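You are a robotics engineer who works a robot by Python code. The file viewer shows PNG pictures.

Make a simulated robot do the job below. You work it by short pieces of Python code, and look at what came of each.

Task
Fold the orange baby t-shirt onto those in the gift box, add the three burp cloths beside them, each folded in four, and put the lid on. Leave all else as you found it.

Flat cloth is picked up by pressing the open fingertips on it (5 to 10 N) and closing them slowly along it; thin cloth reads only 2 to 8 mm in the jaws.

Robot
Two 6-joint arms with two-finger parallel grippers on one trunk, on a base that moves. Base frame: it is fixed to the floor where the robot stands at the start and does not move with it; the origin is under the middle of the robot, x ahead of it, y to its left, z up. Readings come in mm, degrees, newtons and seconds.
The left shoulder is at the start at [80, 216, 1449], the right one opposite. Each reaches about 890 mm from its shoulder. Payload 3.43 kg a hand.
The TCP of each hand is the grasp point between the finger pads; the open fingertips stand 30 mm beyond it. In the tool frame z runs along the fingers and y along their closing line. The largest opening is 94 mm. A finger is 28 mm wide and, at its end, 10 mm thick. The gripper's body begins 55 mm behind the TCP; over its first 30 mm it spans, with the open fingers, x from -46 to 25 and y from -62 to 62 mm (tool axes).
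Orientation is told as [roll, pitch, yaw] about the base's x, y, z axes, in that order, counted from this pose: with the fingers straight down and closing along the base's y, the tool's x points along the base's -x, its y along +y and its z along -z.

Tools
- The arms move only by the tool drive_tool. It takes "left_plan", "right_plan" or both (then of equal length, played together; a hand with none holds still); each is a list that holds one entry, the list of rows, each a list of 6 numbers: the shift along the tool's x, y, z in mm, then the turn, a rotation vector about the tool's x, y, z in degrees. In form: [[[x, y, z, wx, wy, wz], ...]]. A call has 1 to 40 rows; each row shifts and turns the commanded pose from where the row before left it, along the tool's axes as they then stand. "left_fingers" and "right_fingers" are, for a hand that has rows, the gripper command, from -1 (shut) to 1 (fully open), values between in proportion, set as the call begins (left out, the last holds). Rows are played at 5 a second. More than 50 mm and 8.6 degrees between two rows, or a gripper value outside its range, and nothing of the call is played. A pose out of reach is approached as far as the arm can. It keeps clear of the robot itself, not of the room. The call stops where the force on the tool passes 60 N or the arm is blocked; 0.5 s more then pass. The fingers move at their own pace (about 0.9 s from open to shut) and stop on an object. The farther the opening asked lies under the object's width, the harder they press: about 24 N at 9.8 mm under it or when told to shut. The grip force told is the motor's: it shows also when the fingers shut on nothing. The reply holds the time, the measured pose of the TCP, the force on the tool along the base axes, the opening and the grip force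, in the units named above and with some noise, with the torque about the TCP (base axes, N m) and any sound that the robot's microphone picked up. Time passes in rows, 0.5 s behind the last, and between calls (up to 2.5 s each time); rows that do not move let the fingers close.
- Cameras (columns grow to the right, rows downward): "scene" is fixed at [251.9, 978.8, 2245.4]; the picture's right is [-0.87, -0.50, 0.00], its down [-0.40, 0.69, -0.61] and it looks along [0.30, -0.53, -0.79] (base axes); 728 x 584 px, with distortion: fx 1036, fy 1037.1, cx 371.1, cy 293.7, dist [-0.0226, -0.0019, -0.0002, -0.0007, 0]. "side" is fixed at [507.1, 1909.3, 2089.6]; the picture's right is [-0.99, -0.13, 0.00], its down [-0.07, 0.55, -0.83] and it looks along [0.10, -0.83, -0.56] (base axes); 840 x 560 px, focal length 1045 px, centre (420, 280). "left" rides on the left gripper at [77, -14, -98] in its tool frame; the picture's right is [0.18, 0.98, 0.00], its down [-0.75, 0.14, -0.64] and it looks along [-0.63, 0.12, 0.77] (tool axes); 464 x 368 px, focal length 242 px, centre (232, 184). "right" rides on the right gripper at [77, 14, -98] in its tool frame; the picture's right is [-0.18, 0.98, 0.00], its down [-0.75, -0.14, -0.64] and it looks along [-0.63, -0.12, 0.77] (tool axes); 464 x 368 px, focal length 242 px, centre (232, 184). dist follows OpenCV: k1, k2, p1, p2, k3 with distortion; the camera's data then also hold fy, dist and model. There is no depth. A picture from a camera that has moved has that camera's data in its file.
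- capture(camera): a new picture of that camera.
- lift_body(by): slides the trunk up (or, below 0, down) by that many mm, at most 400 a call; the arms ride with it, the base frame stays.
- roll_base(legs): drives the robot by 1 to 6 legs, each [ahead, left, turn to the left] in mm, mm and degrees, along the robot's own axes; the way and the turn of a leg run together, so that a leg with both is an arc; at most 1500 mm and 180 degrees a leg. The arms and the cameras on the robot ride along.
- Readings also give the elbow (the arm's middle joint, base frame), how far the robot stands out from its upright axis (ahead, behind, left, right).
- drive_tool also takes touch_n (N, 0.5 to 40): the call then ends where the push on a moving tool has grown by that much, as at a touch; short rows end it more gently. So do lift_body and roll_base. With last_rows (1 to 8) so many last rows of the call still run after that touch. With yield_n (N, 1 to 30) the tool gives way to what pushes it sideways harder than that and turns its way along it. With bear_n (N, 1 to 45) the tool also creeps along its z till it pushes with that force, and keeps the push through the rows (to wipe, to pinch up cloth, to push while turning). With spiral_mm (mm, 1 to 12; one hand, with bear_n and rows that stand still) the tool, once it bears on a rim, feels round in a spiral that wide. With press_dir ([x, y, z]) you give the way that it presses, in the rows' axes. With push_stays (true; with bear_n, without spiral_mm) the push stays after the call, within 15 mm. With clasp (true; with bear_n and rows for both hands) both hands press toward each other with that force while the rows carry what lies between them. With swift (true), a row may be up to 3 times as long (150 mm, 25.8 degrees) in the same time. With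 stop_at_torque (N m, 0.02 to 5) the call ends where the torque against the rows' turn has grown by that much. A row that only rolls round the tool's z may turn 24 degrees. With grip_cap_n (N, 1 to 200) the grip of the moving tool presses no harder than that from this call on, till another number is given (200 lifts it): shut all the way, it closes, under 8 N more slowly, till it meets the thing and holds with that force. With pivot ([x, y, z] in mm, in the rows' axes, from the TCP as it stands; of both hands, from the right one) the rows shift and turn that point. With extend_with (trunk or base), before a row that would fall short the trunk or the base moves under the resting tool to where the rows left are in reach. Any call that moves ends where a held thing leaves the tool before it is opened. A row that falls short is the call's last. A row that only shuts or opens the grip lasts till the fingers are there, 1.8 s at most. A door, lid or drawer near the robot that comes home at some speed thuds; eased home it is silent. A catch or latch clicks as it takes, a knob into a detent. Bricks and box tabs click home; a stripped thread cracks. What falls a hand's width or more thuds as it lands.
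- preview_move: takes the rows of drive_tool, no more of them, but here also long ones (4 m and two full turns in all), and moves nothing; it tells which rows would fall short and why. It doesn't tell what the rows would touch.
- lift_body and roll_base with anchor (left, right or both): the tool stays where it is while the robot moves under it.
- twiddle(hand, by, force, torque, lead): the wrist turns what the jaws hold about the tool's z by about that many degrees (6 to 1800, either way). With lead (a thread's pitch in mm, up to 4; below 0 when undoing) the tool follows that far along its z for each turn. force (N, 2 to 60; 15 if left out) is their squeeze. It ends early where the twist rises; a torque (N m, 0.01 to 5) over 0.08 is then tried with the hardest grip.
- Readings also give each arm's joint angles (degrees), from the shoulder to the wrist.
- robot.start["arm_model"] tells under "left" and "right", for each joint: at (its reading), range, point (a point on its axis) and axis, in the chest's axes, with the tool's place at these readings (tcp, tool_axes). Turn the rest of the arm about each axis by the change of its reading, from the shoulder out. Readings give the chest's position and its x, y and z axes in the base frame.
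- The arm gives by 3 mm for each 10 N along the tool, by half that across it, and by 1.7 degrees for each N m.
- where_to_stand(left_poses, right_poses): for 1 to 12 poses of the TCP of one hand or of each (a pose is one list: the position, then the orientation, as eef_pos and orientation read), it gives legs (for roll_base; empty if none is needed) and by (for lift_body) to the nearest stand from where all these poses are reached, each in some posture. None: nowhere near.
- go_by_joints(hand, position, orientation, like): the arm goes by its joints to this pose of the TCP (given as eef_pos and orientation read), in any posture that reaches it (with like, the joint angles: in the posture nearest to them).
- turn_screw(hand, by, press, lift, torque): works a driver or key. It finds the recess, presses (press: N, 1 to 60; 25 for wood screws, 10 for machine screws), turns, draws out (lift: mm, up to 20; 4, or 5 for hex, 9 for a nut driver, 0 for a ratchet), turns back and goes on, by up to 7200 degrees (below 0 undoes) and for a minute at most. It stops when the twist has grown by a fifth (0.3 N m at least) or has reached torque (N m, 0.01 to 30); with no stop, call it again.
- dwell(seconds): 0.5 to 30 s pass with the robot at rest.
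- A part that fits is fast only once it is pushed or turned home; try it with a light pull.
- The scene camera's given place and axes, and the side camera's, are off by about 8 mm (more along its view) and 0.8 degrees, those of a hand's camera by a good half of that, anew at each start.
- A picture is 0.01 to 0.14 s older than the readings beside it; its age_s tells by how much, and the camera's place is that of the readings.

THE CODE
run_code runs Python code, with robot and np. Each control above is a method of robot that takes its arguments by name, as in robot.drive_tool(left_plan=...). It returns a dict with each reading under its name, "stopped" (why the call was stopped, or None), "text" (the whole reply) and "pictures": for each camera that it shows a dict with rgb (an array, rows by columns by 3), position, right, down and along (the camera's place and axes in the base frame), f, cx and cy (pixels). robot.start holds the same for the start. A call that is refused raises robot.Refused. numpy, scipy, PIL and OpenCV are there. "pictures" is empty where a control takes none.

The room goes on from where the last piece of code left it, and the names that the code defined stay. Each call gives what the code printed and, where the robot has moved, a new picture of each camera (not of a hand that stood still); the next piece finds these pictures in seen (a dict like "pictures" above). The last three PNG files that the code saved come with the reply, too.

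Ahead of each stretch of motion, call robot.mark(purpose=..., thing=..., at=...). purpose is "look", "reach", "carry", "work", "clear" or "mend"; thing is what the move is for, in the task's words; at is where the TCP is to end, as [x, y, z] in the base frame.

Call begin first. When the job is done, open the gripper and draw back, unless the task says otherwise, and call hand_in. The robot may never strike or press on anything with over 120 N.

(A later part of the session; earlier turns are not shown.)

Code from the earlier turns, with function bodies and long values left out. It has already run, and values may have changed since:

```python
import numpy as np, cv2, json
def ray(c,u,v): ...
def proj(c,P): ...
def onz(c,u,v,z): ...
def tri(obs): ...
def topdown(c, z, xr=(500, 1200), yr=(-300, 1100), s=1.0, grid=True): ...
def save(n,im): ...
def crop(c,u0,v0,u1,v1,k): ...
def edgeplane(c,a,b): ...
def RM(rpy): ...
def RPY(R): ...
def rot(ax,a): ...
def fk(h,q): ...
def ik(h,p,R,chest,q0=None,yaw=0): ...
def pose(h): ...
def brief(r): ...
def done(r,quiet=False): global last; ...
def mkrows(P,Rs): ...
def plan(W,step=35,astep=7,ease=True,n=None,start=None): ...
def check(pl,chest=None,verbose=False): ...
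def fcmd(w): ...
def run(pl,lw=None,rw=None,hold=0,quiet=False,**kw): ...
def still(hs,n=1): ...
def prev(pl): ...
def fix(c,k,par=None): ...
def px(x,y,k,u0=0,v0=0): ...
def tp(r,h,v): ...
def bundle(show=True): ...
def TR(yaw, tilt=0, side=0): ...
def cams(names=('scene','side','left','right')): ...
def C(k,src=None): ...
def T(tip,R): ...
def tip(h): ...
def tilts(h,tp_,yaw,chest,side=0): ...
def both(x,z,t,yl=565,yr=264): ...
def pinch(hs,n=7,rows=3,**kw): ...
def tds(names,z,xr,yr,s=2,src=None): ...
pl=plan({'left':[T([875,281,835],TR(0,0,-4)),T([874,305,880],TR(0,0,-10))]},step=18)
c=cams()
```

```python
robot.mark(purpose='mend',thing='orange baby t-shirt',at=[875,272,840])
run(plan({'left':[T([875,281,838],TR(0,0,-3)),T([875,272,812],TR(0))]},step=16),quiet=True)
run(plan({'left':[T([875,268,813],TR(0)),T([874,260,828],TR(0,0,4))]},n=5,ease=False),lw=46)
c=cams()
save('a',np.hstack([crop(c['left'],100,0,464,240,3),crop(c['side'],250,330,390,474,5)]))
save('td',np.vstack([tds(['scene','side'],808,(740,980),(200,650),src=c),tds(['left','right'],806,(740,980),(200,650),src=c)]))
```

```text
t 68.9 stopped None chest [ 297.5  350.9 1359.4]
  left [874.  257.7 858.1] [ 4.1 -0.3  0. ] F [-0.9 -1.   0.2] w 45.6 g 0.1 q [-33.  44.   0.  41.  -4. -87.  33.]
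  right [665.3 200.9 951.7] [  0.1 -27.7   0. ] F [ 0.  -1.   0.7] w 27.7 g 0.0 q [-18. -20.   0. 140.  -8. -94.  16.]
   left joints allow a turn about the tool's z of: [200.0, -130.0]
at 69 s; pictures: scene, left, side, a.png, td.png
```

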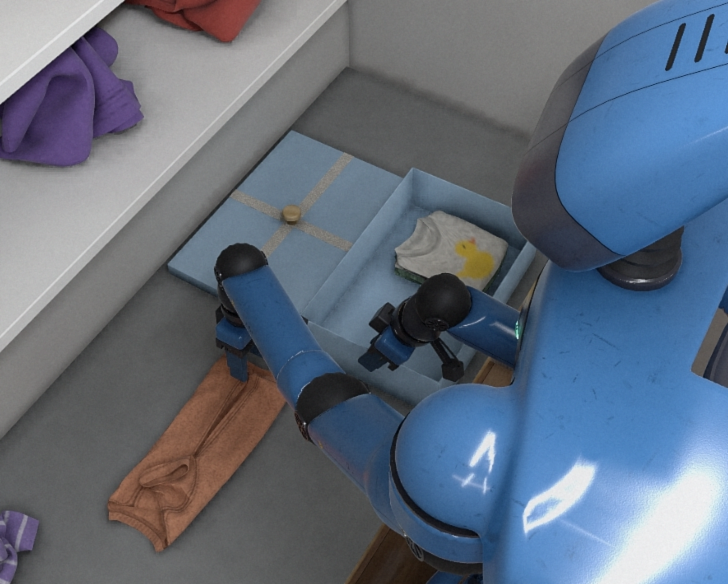

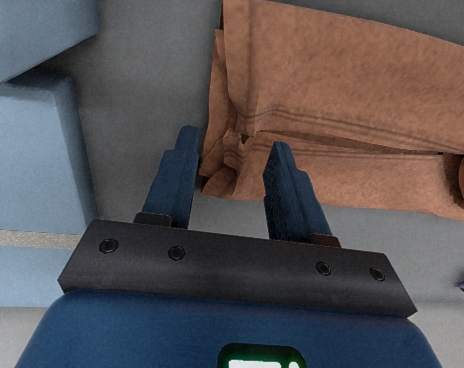

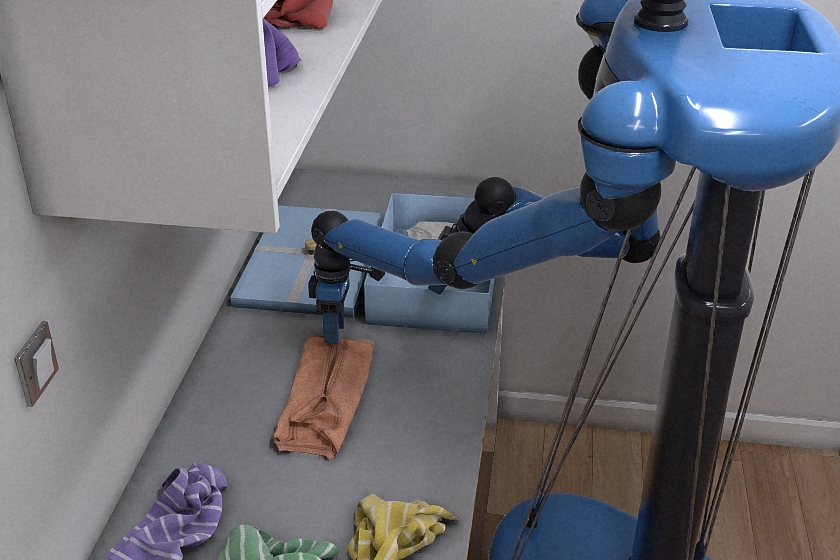

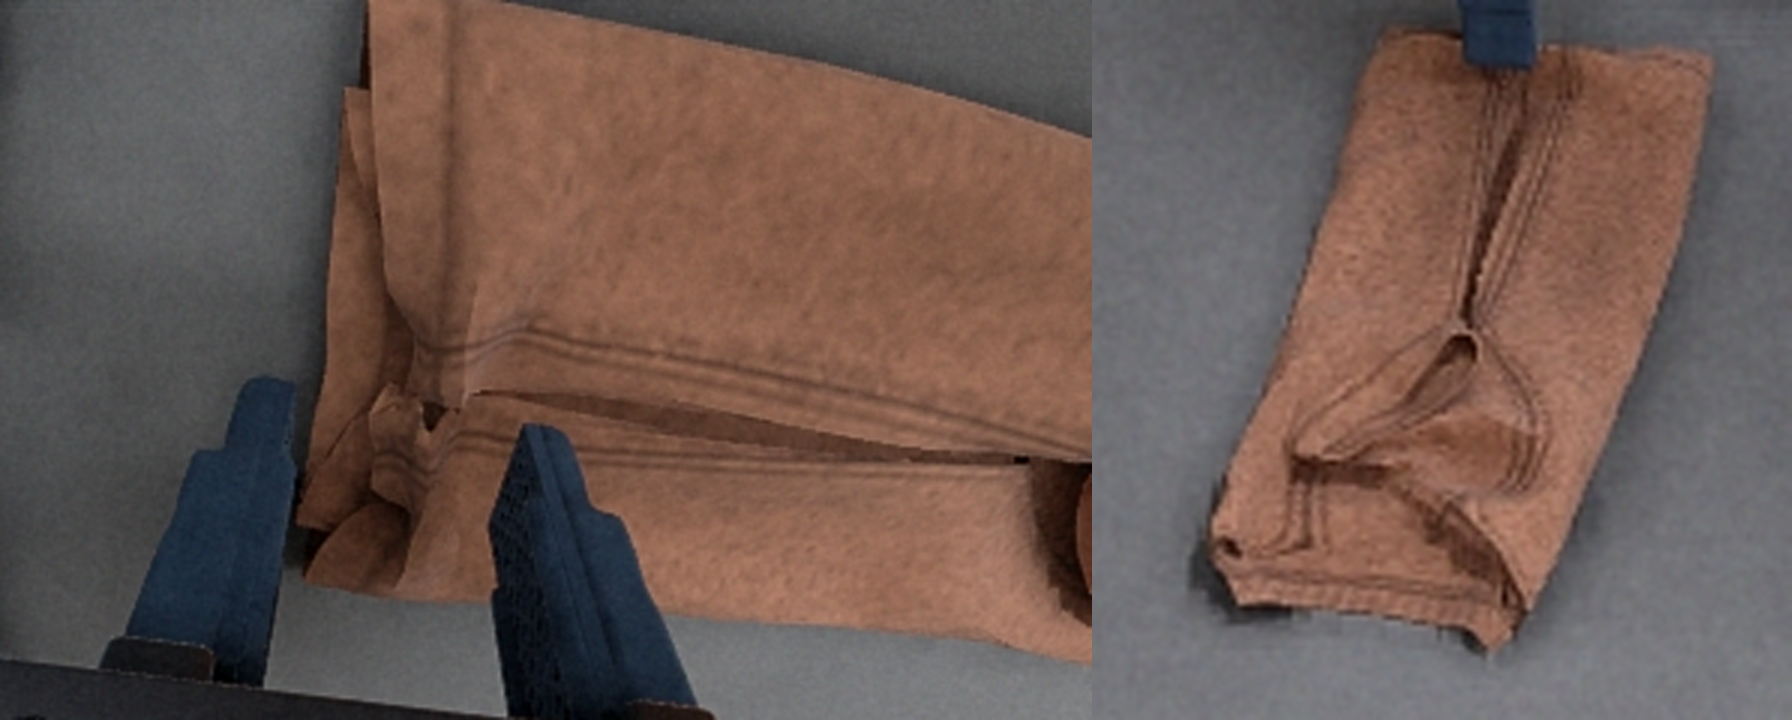

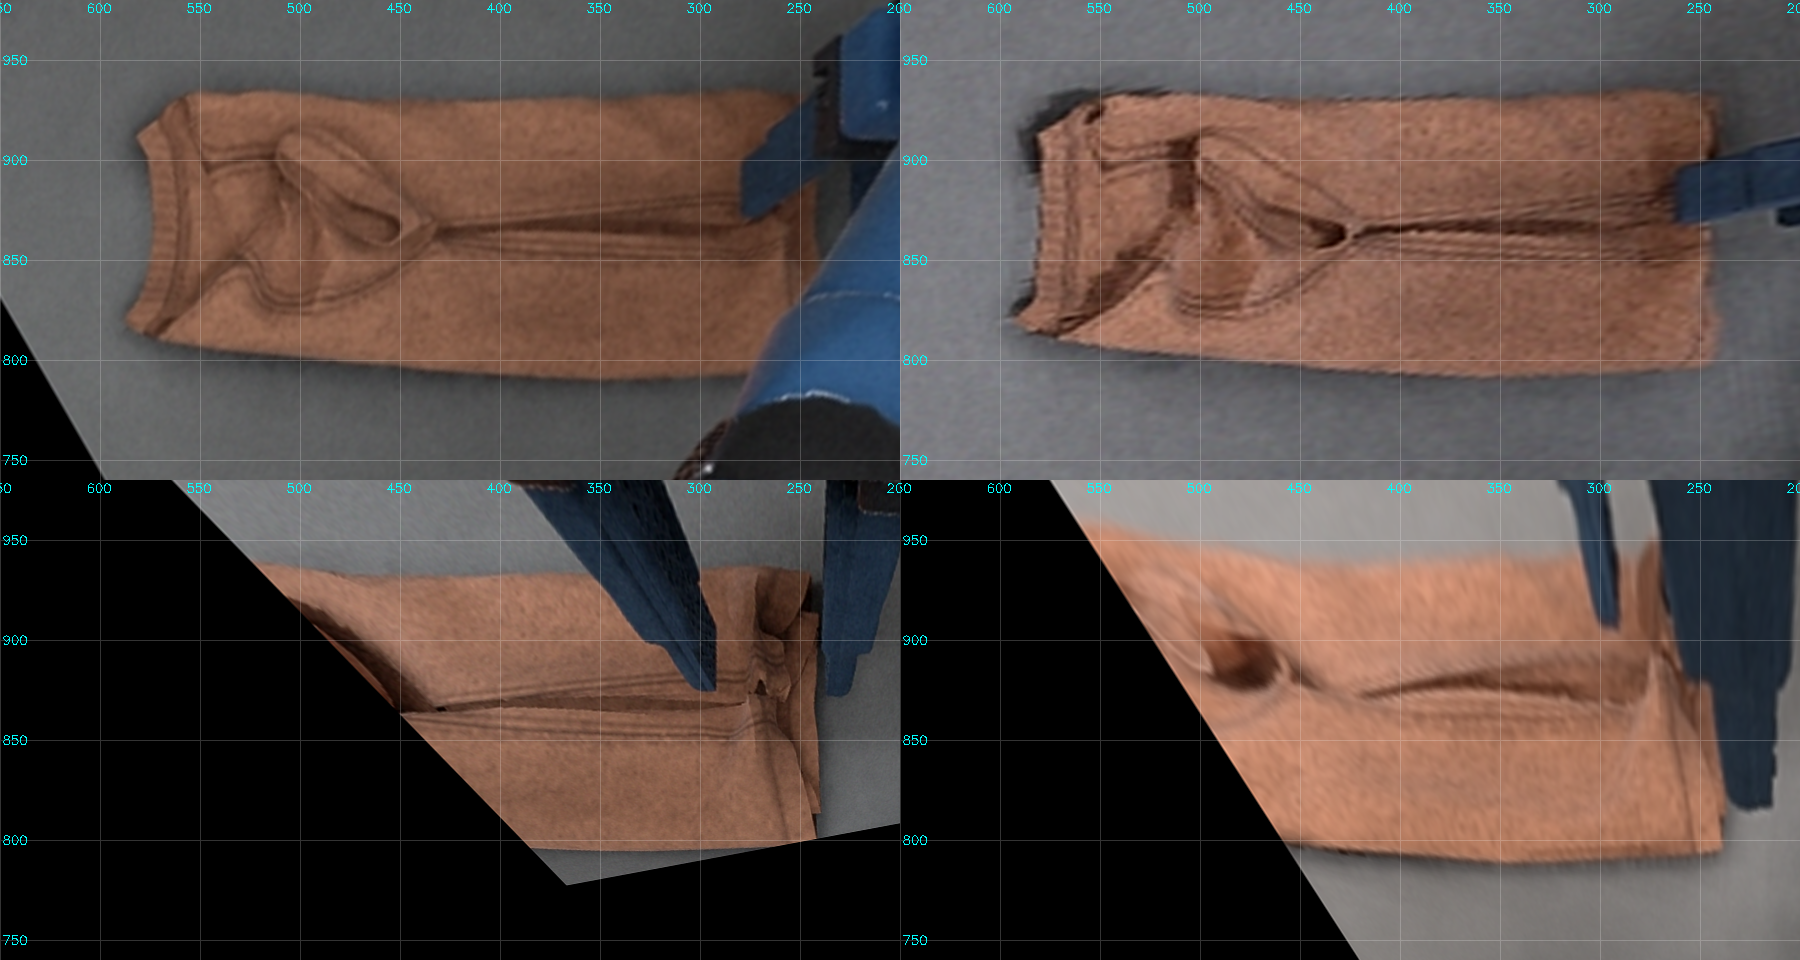

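```python
robot.mark(purpose='mend',thing='orange baby t-shirt',at=[876,270,834])
run(plan({'left':[T([876,272,809],TR(0,0,3))]},n=3,ease=False),quiet=True)
pinch(['left'],n=10,rows=2)
pl=plan({'left':[T([876,277,835],TR(0,0,-2)),T([874,300,875],TR(0,0,-10))]},step=18)
run(pl,grip_cap_n=200,lw=0)
c=cams()
save('a',np.hstack([crop(c['left'],120,0,400,240,3),crop(c['right'],240,40,464,220,4)]))
```

```text
t 76.2 stopped None chest [ 296.3  351.1 1359.4]
  left [877.  270.4 833. ] [2.8 0.  0. ] F [ 1.1  1.7 10.3] w 6.3 g 13.0 q [-32.  45.   0.  36.  -2. -82.  32.]
  right [664.5 201.1 952.1] [  0.1 -27.7   0. ] F [ 0.3 -1.3 -0.2] w 27.7 g 0.1 q [-18. -20.   0. 140.  -8. -94.  16.]
   left joints allow a turn about the tool's z of: [200.0, -140.0]
touch z {'left': np.float64(803.3359984318206)}
t 77.8 stopped None chest [ 297.4  351.1 1359.4]
  left [873.3 306.3 900. ] [-9.6  0.2 -0.1] F [ 0.9 -1.4  1.6] w 5.0 g 24.0 q [-25.  33.   0.  69.   9. -98.  26.]
  right [665.3 201.  951.8] [  0.1 -27.7   0. ] F [-0.1 -2.4 -1.6] w 27.7 g 0.1 q [-18. -20.   0. 140.  -8. -94.  16.]
   left joints allow a turn about the tool's z of: [190.0, -140.0]
at 78 s; pictures: scene, left, side, a.png
```

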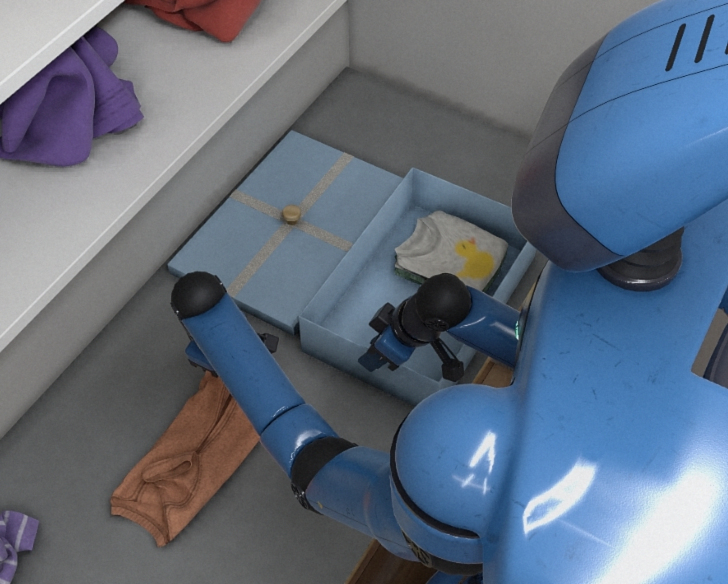

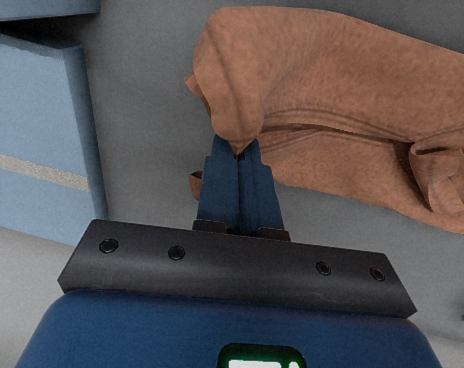

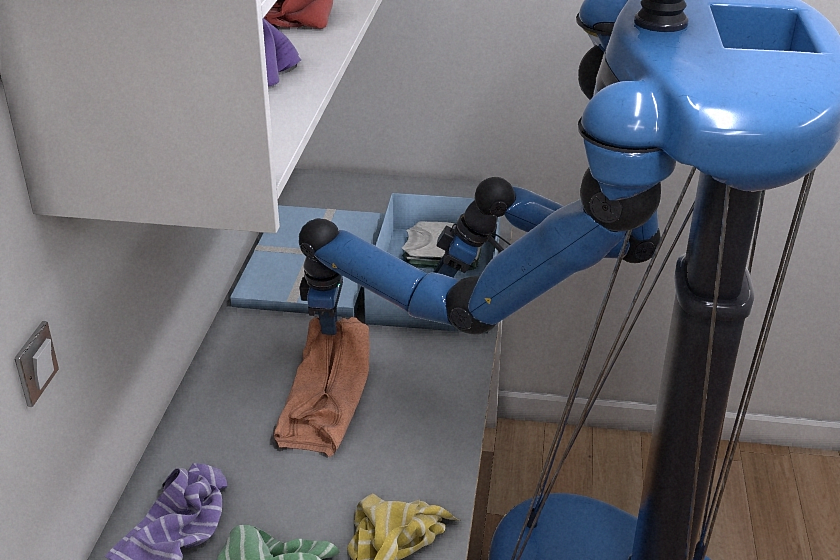

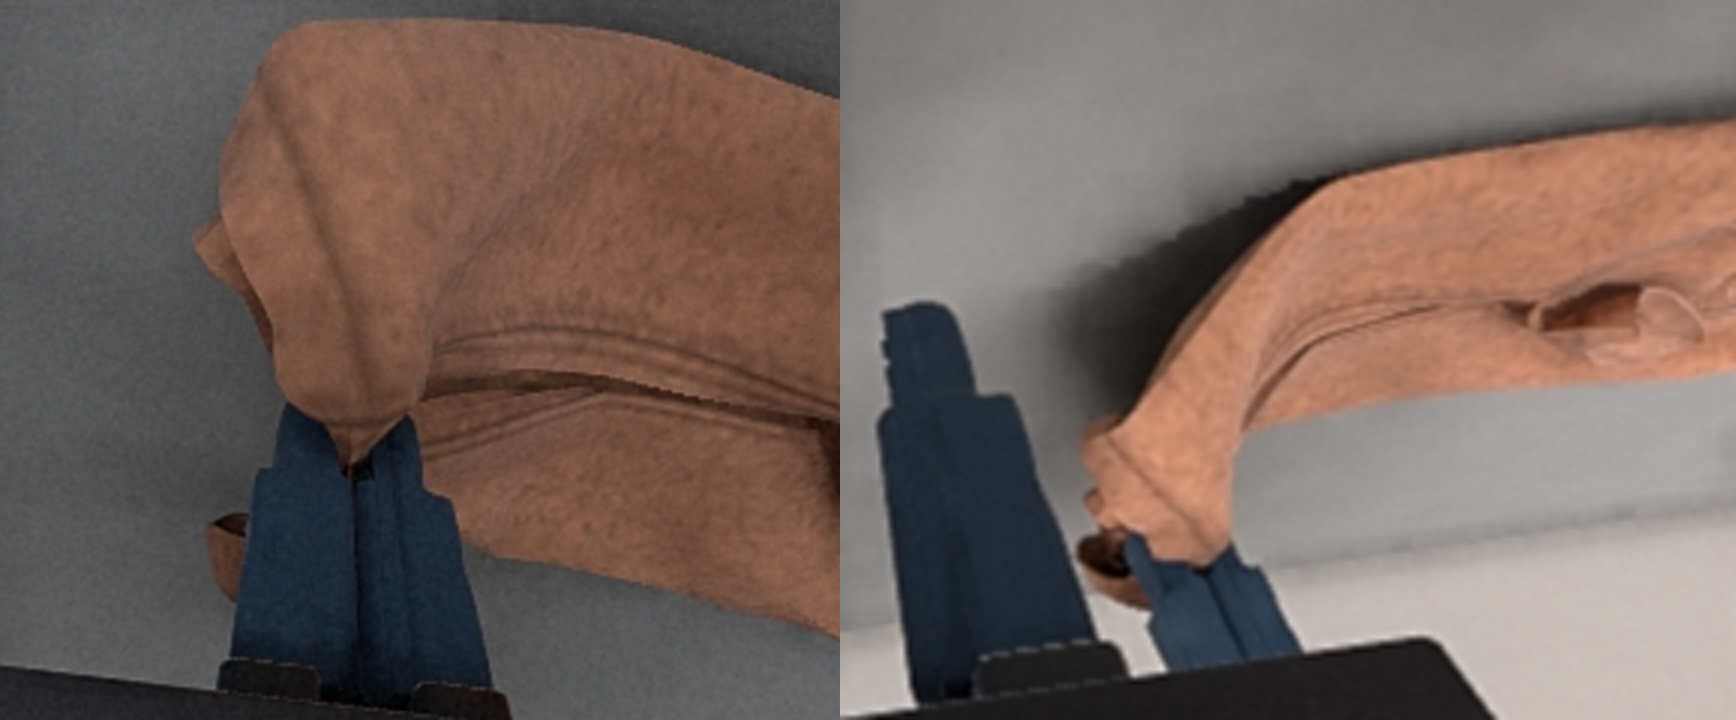

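```python
pl=plan({'left':[T([875,345,906],TR(0,0,-18)),T([876,400,918],TR(0,0,-27)),T([877,460,897],TR(0,0,-36)),T([878,503,860],TR(0,0,-43)),T([878,522,833],TR(0,0,-46))]},step=20)
check(pl)
robot.mark(purpose='work',thing='orange baby t-shirt',at=[878,543,852])
run(pl)
c=cams()
save('a',np.hstack([crop(c['left'],40,0,400,240,3),crop(c['right'],290,40,464,220,4)]))
save('td',np.vstack([tds(['scene','side'],815,(740,980),(300,650),src=c)]))
```

```text
left rows 16 max err 0.0 at 5 lowest elbow [ 560.9  575.2 1045.6] q min [ -25.   25.    0.   58.    9. -105.  -13.] max [ 14.  33.   0.  84.  45. -97.  26.]
t 81.5 stopped None chest [ 297.4  350.9 1359.4]
  left [877.5 543.5 852.8] [-46.    0.1   0.1] F [-0.3 -3.   0.5] w 4.7 g 23.7 q [ 14.  28.   0.  58.  45. -97. -13.]
  right [665.3 200.9 951.7] [  0.1 -27.7   0. ] F [-0.1 -2.4 -1.7] w 27.7 g 0.1 q [-18. -20.   0. 140.  -8. -94.  16.]
   left joints allow a turn about the tool's z of: [160.0, -180.0]
at 82 s; pictures: scene, left, side, a.png, td.png
```

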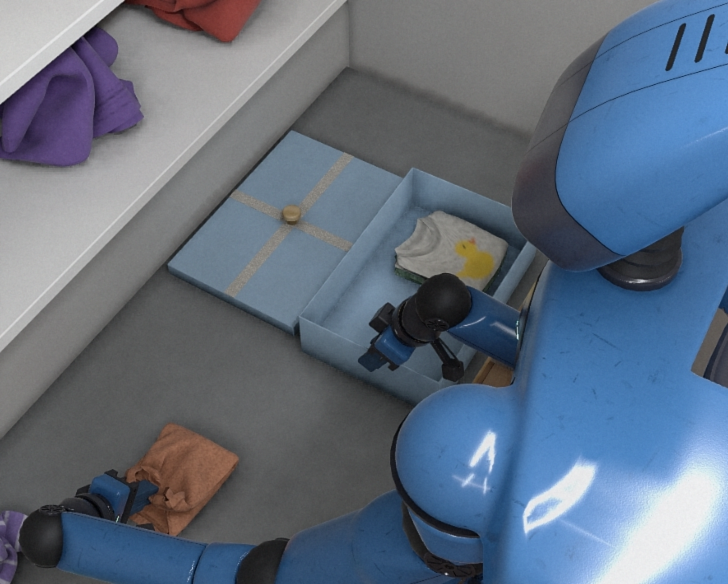

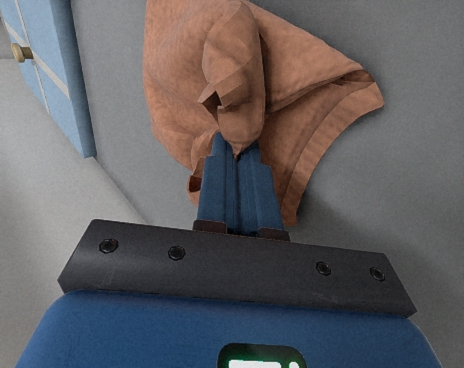

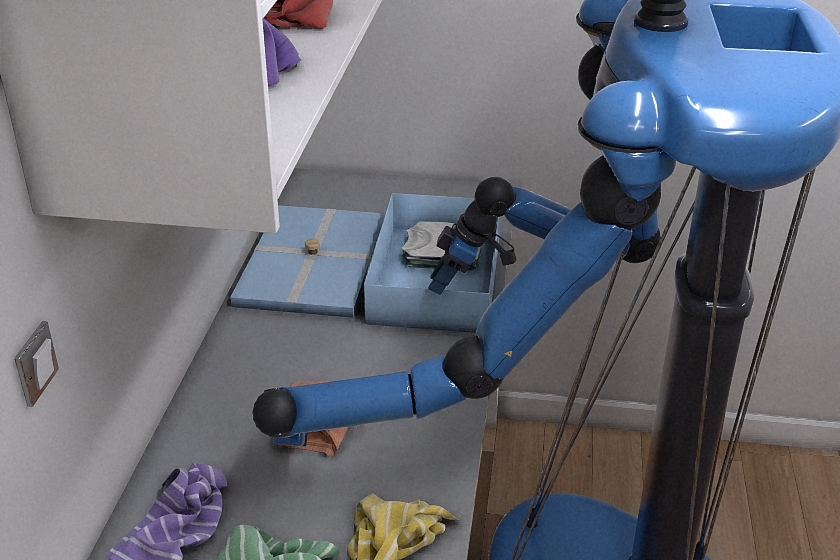

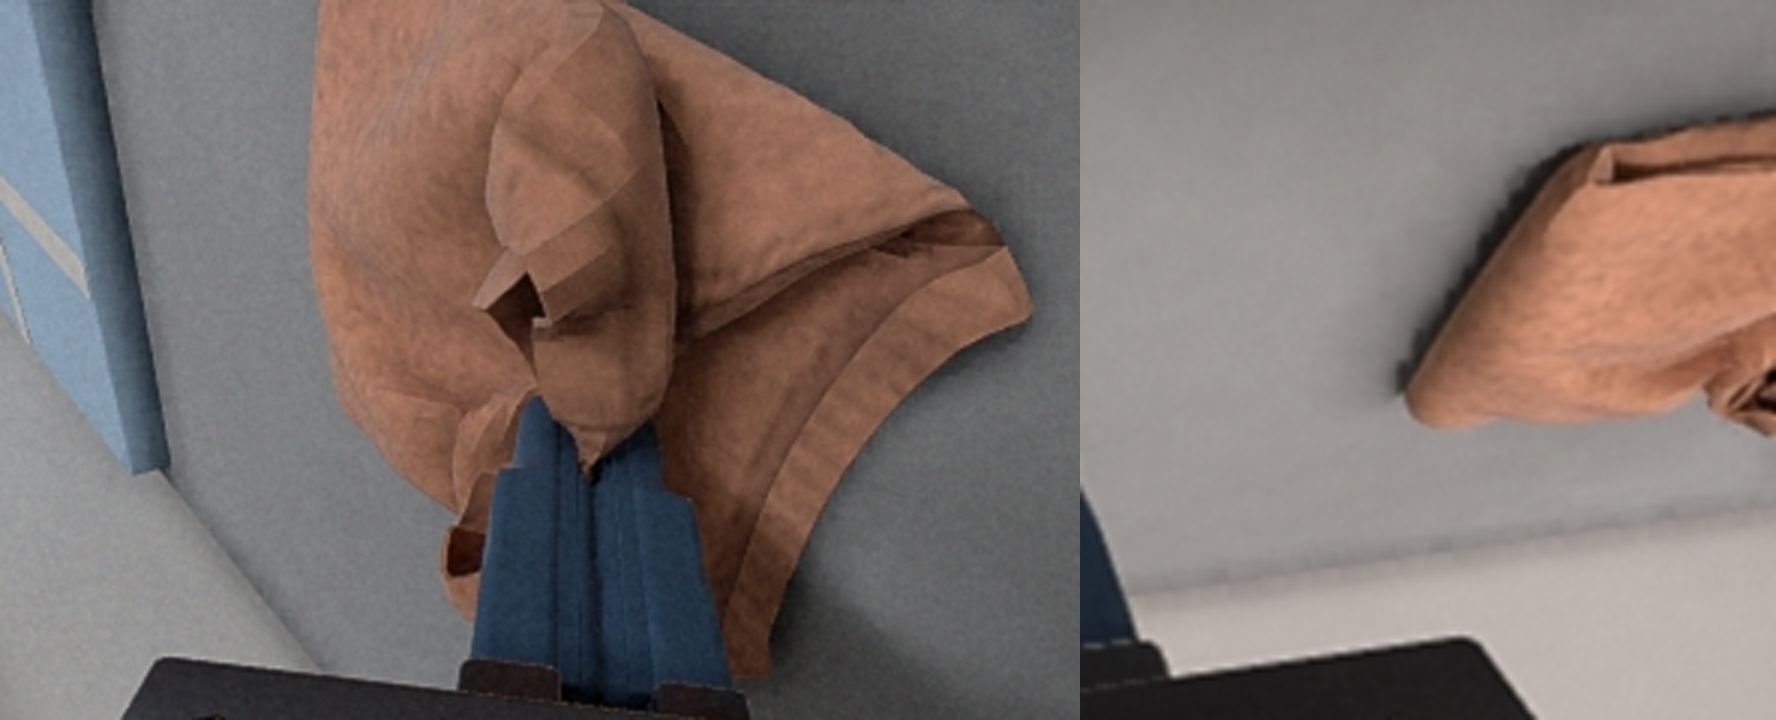

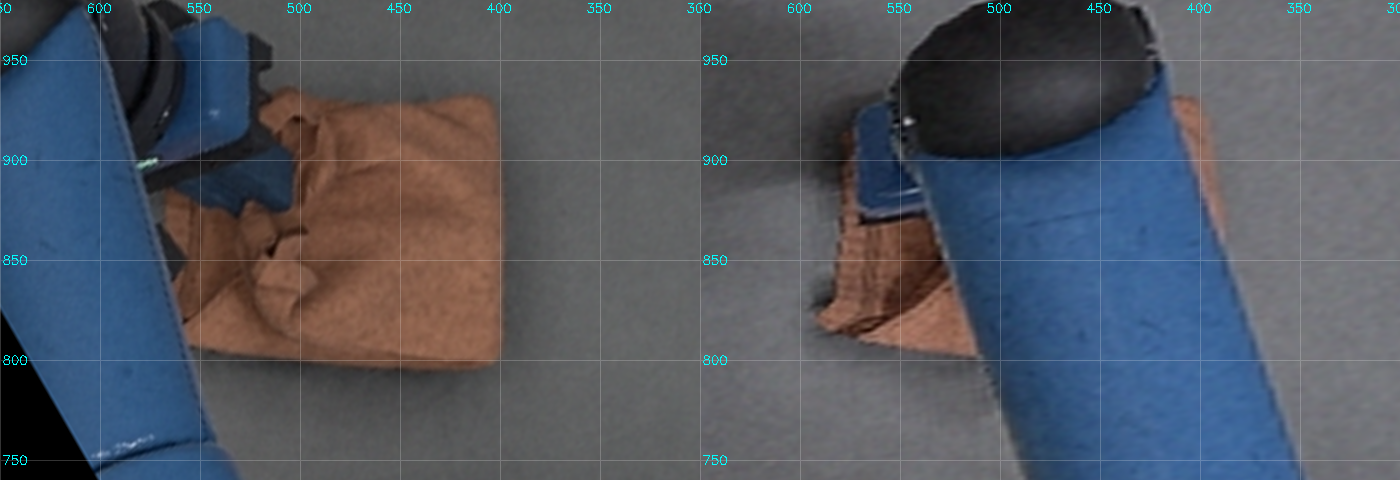

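```python
run(plan({'left':[T([878,532,830],TR(0,0,-46))]},n=2,ease=False),quiet=True)
robot.mark(purpose='clear',thing='orange baby t-shirt',at=[860,620,930])
run(plan({'left':[T([878,545,836],TR(0,0,-44))]},n=3,ease=False),lw=30,quiet=True)
pl=plan({'left':[T([876,580,858],TR(0,0,-35)),T([850,610,900],TR(0,8,-15))]},step=25)
check(pl); run(pl)
c=cams()
save('a',np.hstack([crop(c['left'],0,0,360,240,3),crop(c['scene'],100,405,250,549,5)]))
save('td',np.vstack([tds(['scene','side'],815,(740,980),(300,650),src=c)]))
```

```text
left rows 7 max err 0.0 at 1 lowest elbow [ 520.9  600.8 1026.9] q min [  13.   18.    0.   58.   17. -109.  -14.] max [ 16.  28.   0.  96.  43. -99.  -6.]
t 85.1 stopped None chest [ 297.4  351.  1359.4]
  left [846.3 618.5 929.3] [-14.9  -7.5   2.3] F [ 0.5 -1.3 -0.6] w 29.7 g 0.0 q [  13.   18.    0.   96.   17. -109.   -5.]
  right [665.3 201.  951.7] [  0.1 -27.7   0. ] F [-0.1 -2.5 -1.6] w 27.7 g 0.1 q [-18. -20.   0. 140.  -8. -94.  16.]
   left joints allow a turn about the tool's z of: [160.0, -170.0]
at 85 s; pictures: scene, left, side, a.png, td.png
```

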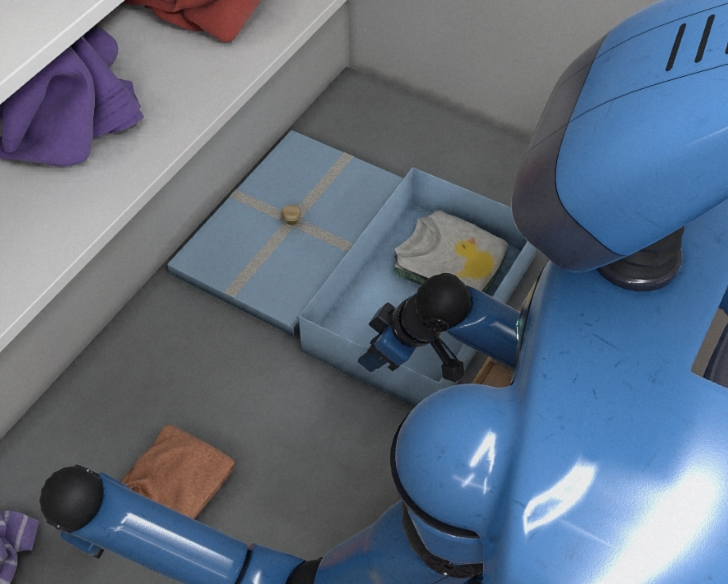

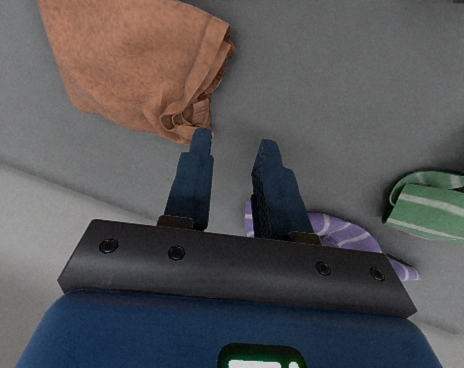

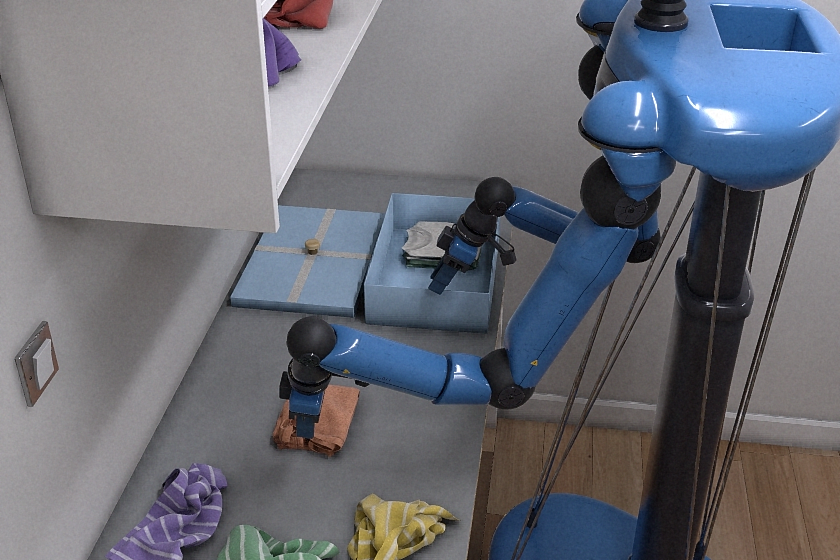

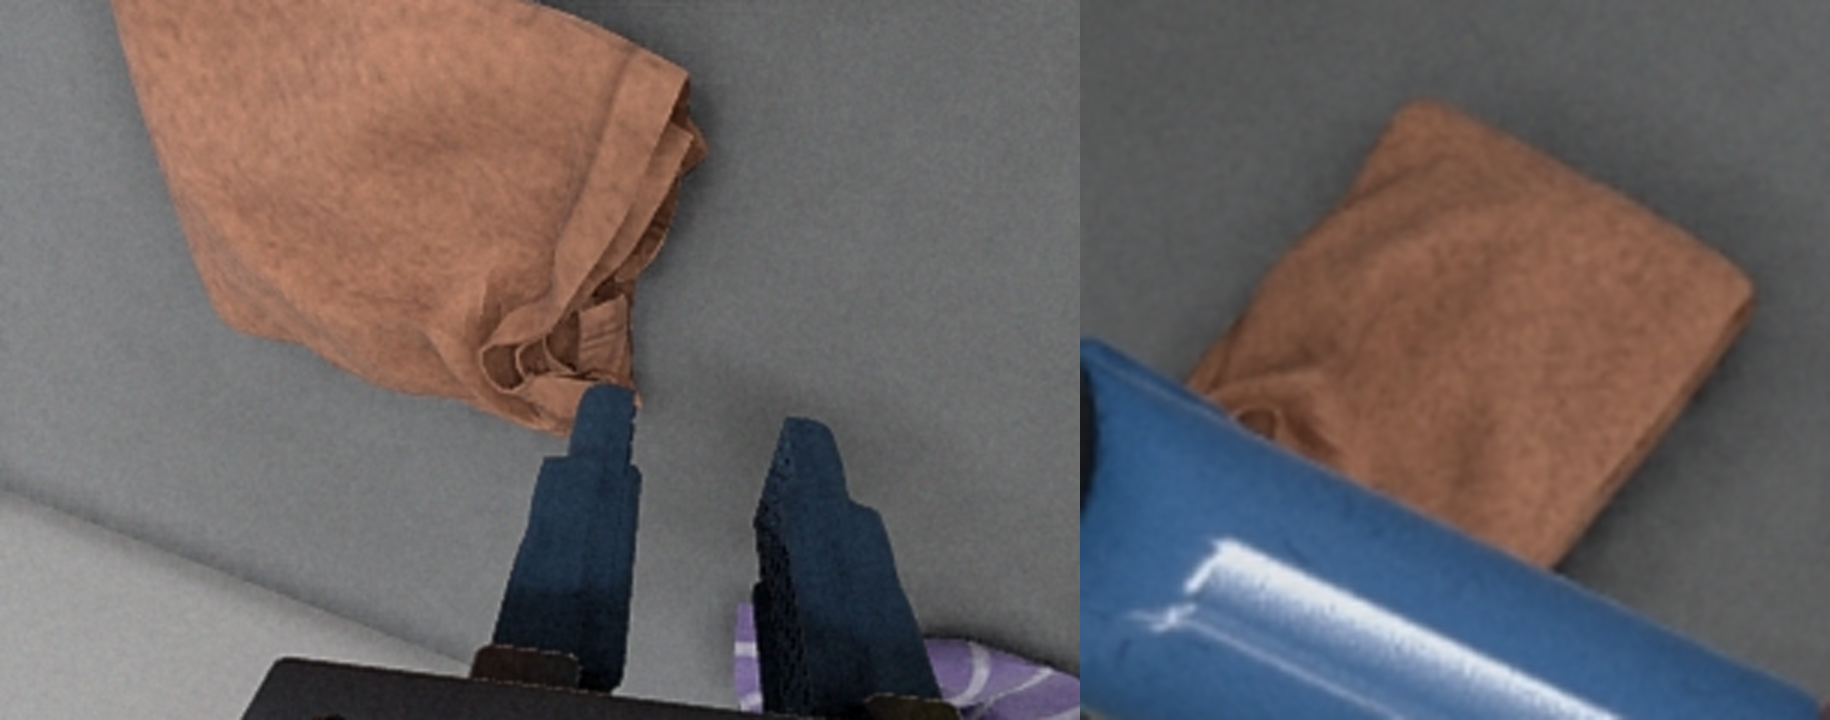

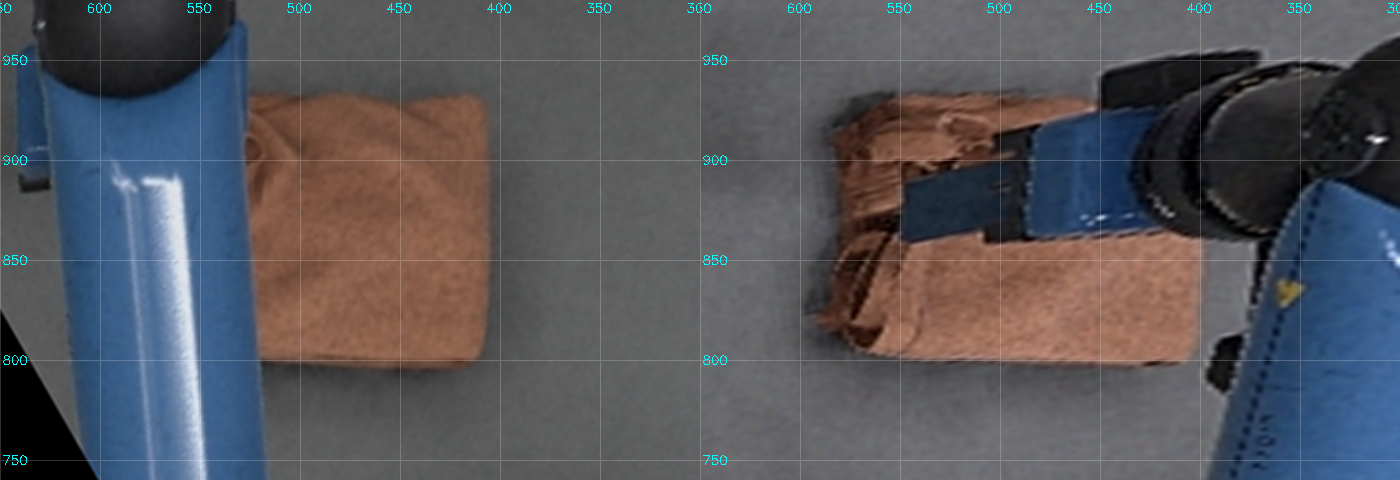

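```python
robot.mark(purpose='reach',thing='orange baby t-shirt',at=[864,416,865])
pl=plan({'right':[T([800,335,890],TR(0,12,4)),T([864,420,832],TR(0,0,8))]})
check(pl); run(pl,rw=42)
c=cams()
save('td',np.vstack([tds(['scene','right'],812,(740,980),(300,650),src=c)]))
```

```text
right rows 11 max err 0.0 at 1 lowest elbow [378.4 135.8 995.3] q min [ -27.  -20.    0.   62.   -9. -104.   16.] max [-19.  33.   0. 140.   7. -91.  28.]
t 87.7 stopped None chest [ 297.7  351.1 1359.4]
  left [846.6 618.3 928.9] [-14.9  -7.4   2.3] F [ 1.  -1.4 -0.3] w 29.7 g 0.0 q [  13.   18.    0.   96.   17. -109.   -5.]
  right [863.8 415.8 862.9] [ 7.8 -0.3  0. ] F [-1.8  0.2 -0.3] w 41.7 g 0.1 q [-27.  33.   0.  62.   7. -91.  28.]
   right joints allow a turn about the tool's z of: [140.0, -200.0]
at 88 s; pictures: scene, right, side, td.png
```

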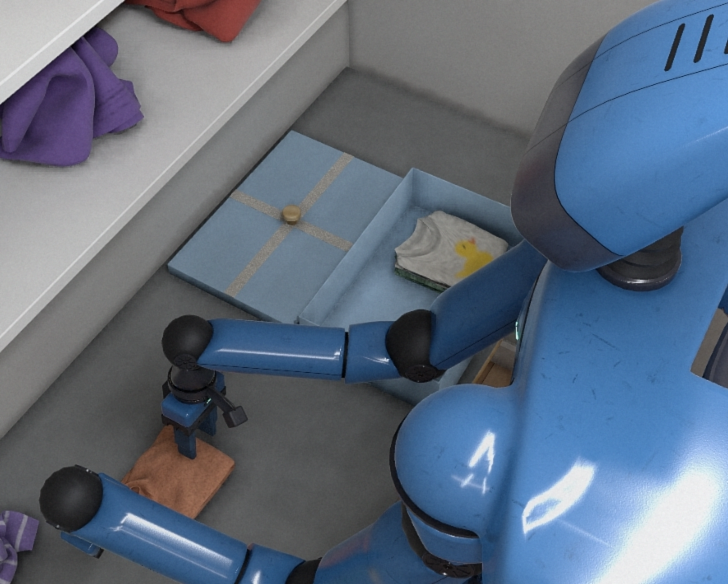

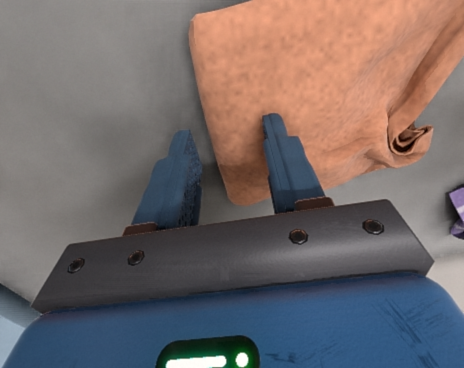

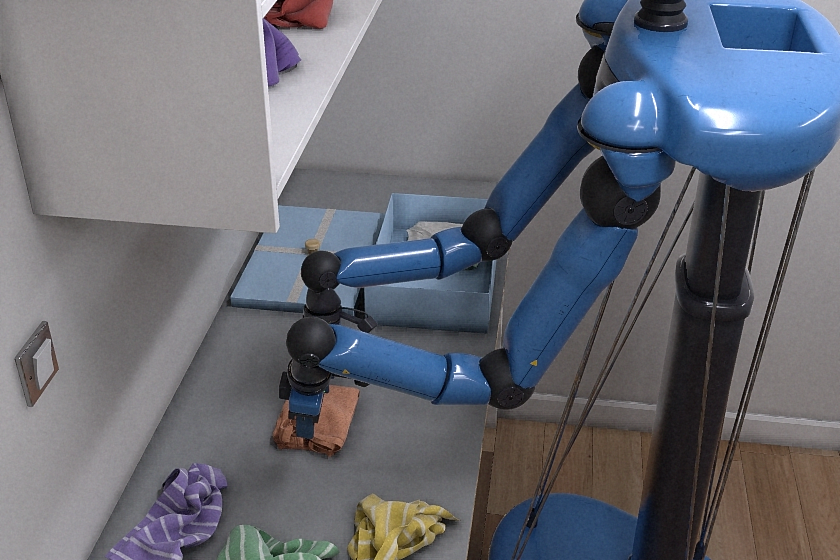

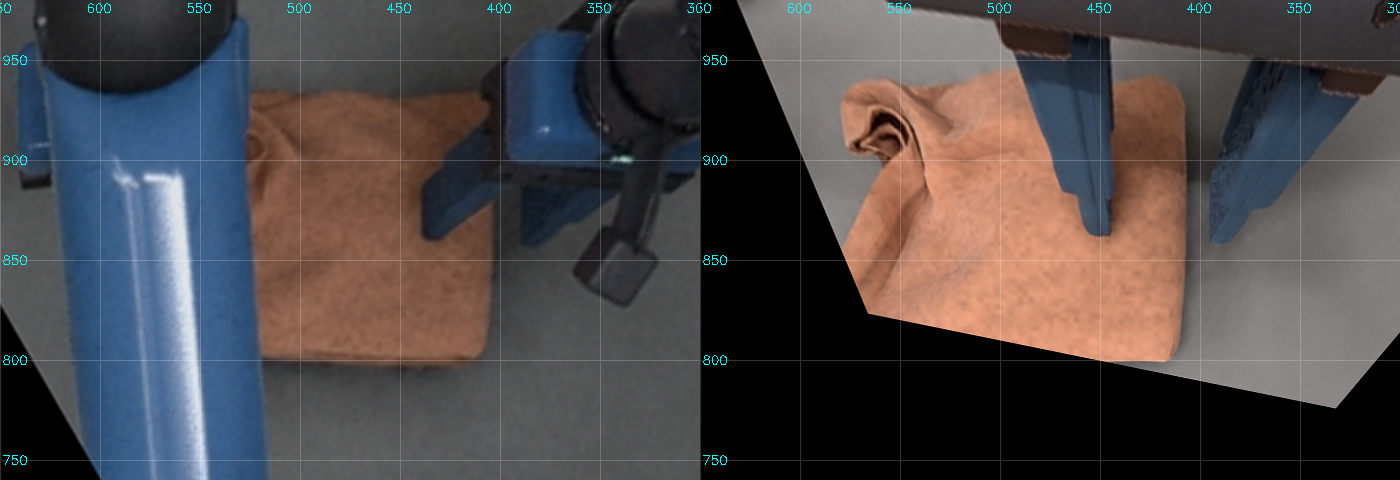

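```python
run(plan({'right':[T([865,421,810],TR(0,0,8))]},n=3,ease=False),quiet=True)
robot.mark(purpose='work',thing='orange baby t-shirt',at=[865,417,836])
pinch(['right'],n=8,rows=2)
robot.mark(purpose='carry',thing='orange baby t-shirt',at=[865,425,890])
pl=plan({'right':[T([865,424,835],TR(0,0,6)),T([862,432,865],TR(0,3,3))]},step=18)
run(pl,grip_cap_n=200,rw=0)
c=cams()
save('a',np.hstack([crop(c['right'],100,0,460,240,3),crop(c['left'],0,0,240,180,4)]))
```

```text
t 90.7 stopped None chest [ 296.5  351.2 1359.5]
  left [845.8 618.4 929.4] [-14.9  -7.4   2.3] F [ 0.9 -1.6 -0.4] w 29.7 g 0.1 q [  13.   18.    0.   96.   17. -109.   -5.]
  right [866.9 419.4 838.6] [ 8.3 -0.1  0. ] F [-1.7 -0.3  8.6] w 5.9 g 24.6 q [-27.  34.   0.  56.   7. -86.  27.]
   right joints allow a turn about the tool's z of: [140.0, -200.0]
touch z {'right': np.float64(807.5218300111104)}
t 92.1 stopped None chest [ 297.4  351.2 1359.4]
  left [846.4 618.4 929.2] [-14.9  -7.4   2.3] F [ 1.2 -1.7  0.3] w 29.7 g 0.1 q [  13.   18.    0.   96.   17. -109.   -5.]
  right [858.  429.  889.8] [ 2.9 -3.   0. ] F [-0.9 -0.3 -0.8] w 5.8 g 23.7 q [-31.  33.   0.  67.   1. -96.  31.]
   right joints allow a turn about the tool's z of: [140.0, -200.0]
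at 92 s; pictures: scene, right, side
```

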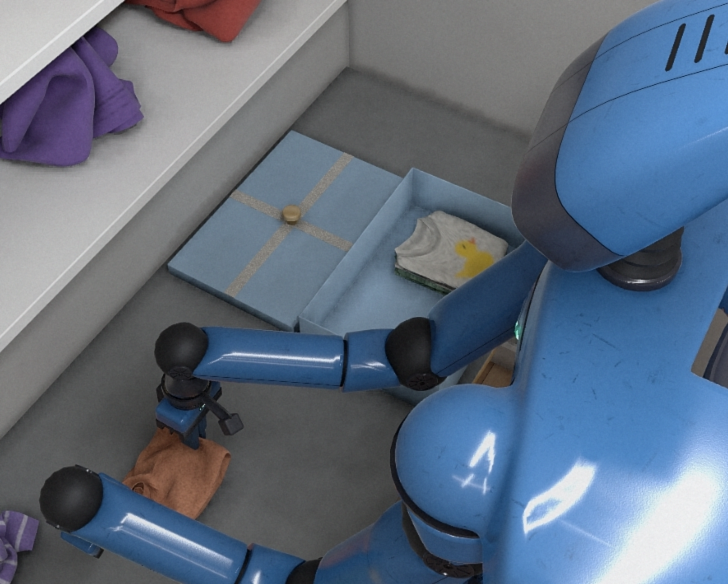

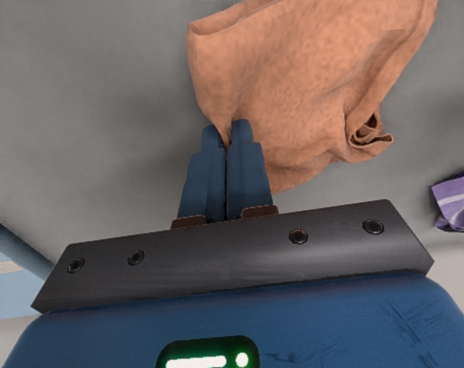

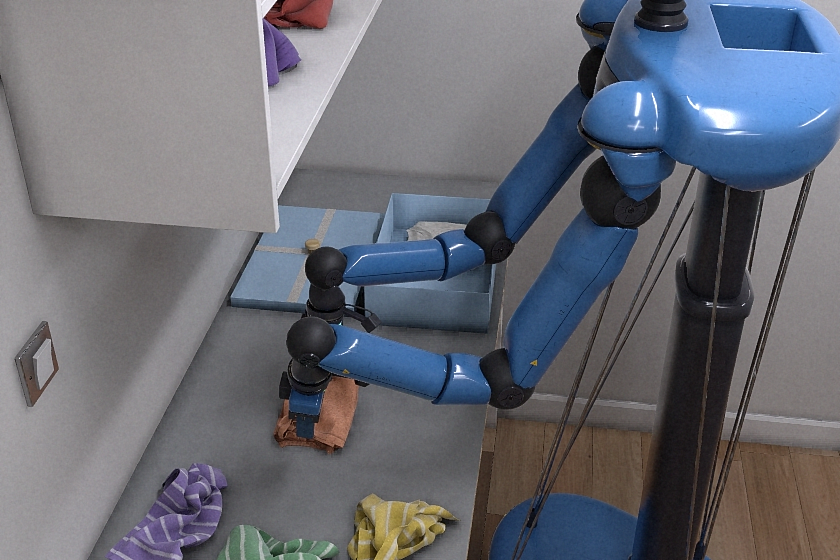

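```python
robot.mark(purpose='carry',thing='orange baby t-shirt',at=[858,429,1030])
r=done(robot.lift_body(by=140))
c=cams()
save('a',np.hstack([crop(c['right'],100,0,400,240,3),crop(c['left'],0,0,240,180,4)]))
```

```text
t 94.5 stopped None chest [ 297.8  351.1 1499.3]
  left [ 846.8  618.1 1067.8] [-14.9  -7.4   2.3] F [ 0.2 -0.3 -0.7] w 29.7 g 0.1 q [  13.   18.    0.   96.   17. -109.   -5.]
  right [ 859.1  428.7 1028.9] [ 2.9 -3.   0. ] F [-0.9 -1.6 -1.4] w 5.8 g 24.1 q [-31.  33.   0.  67.   1. -96.  31.]
at 95 s; pictures: scene, right, left, side, a.png
```

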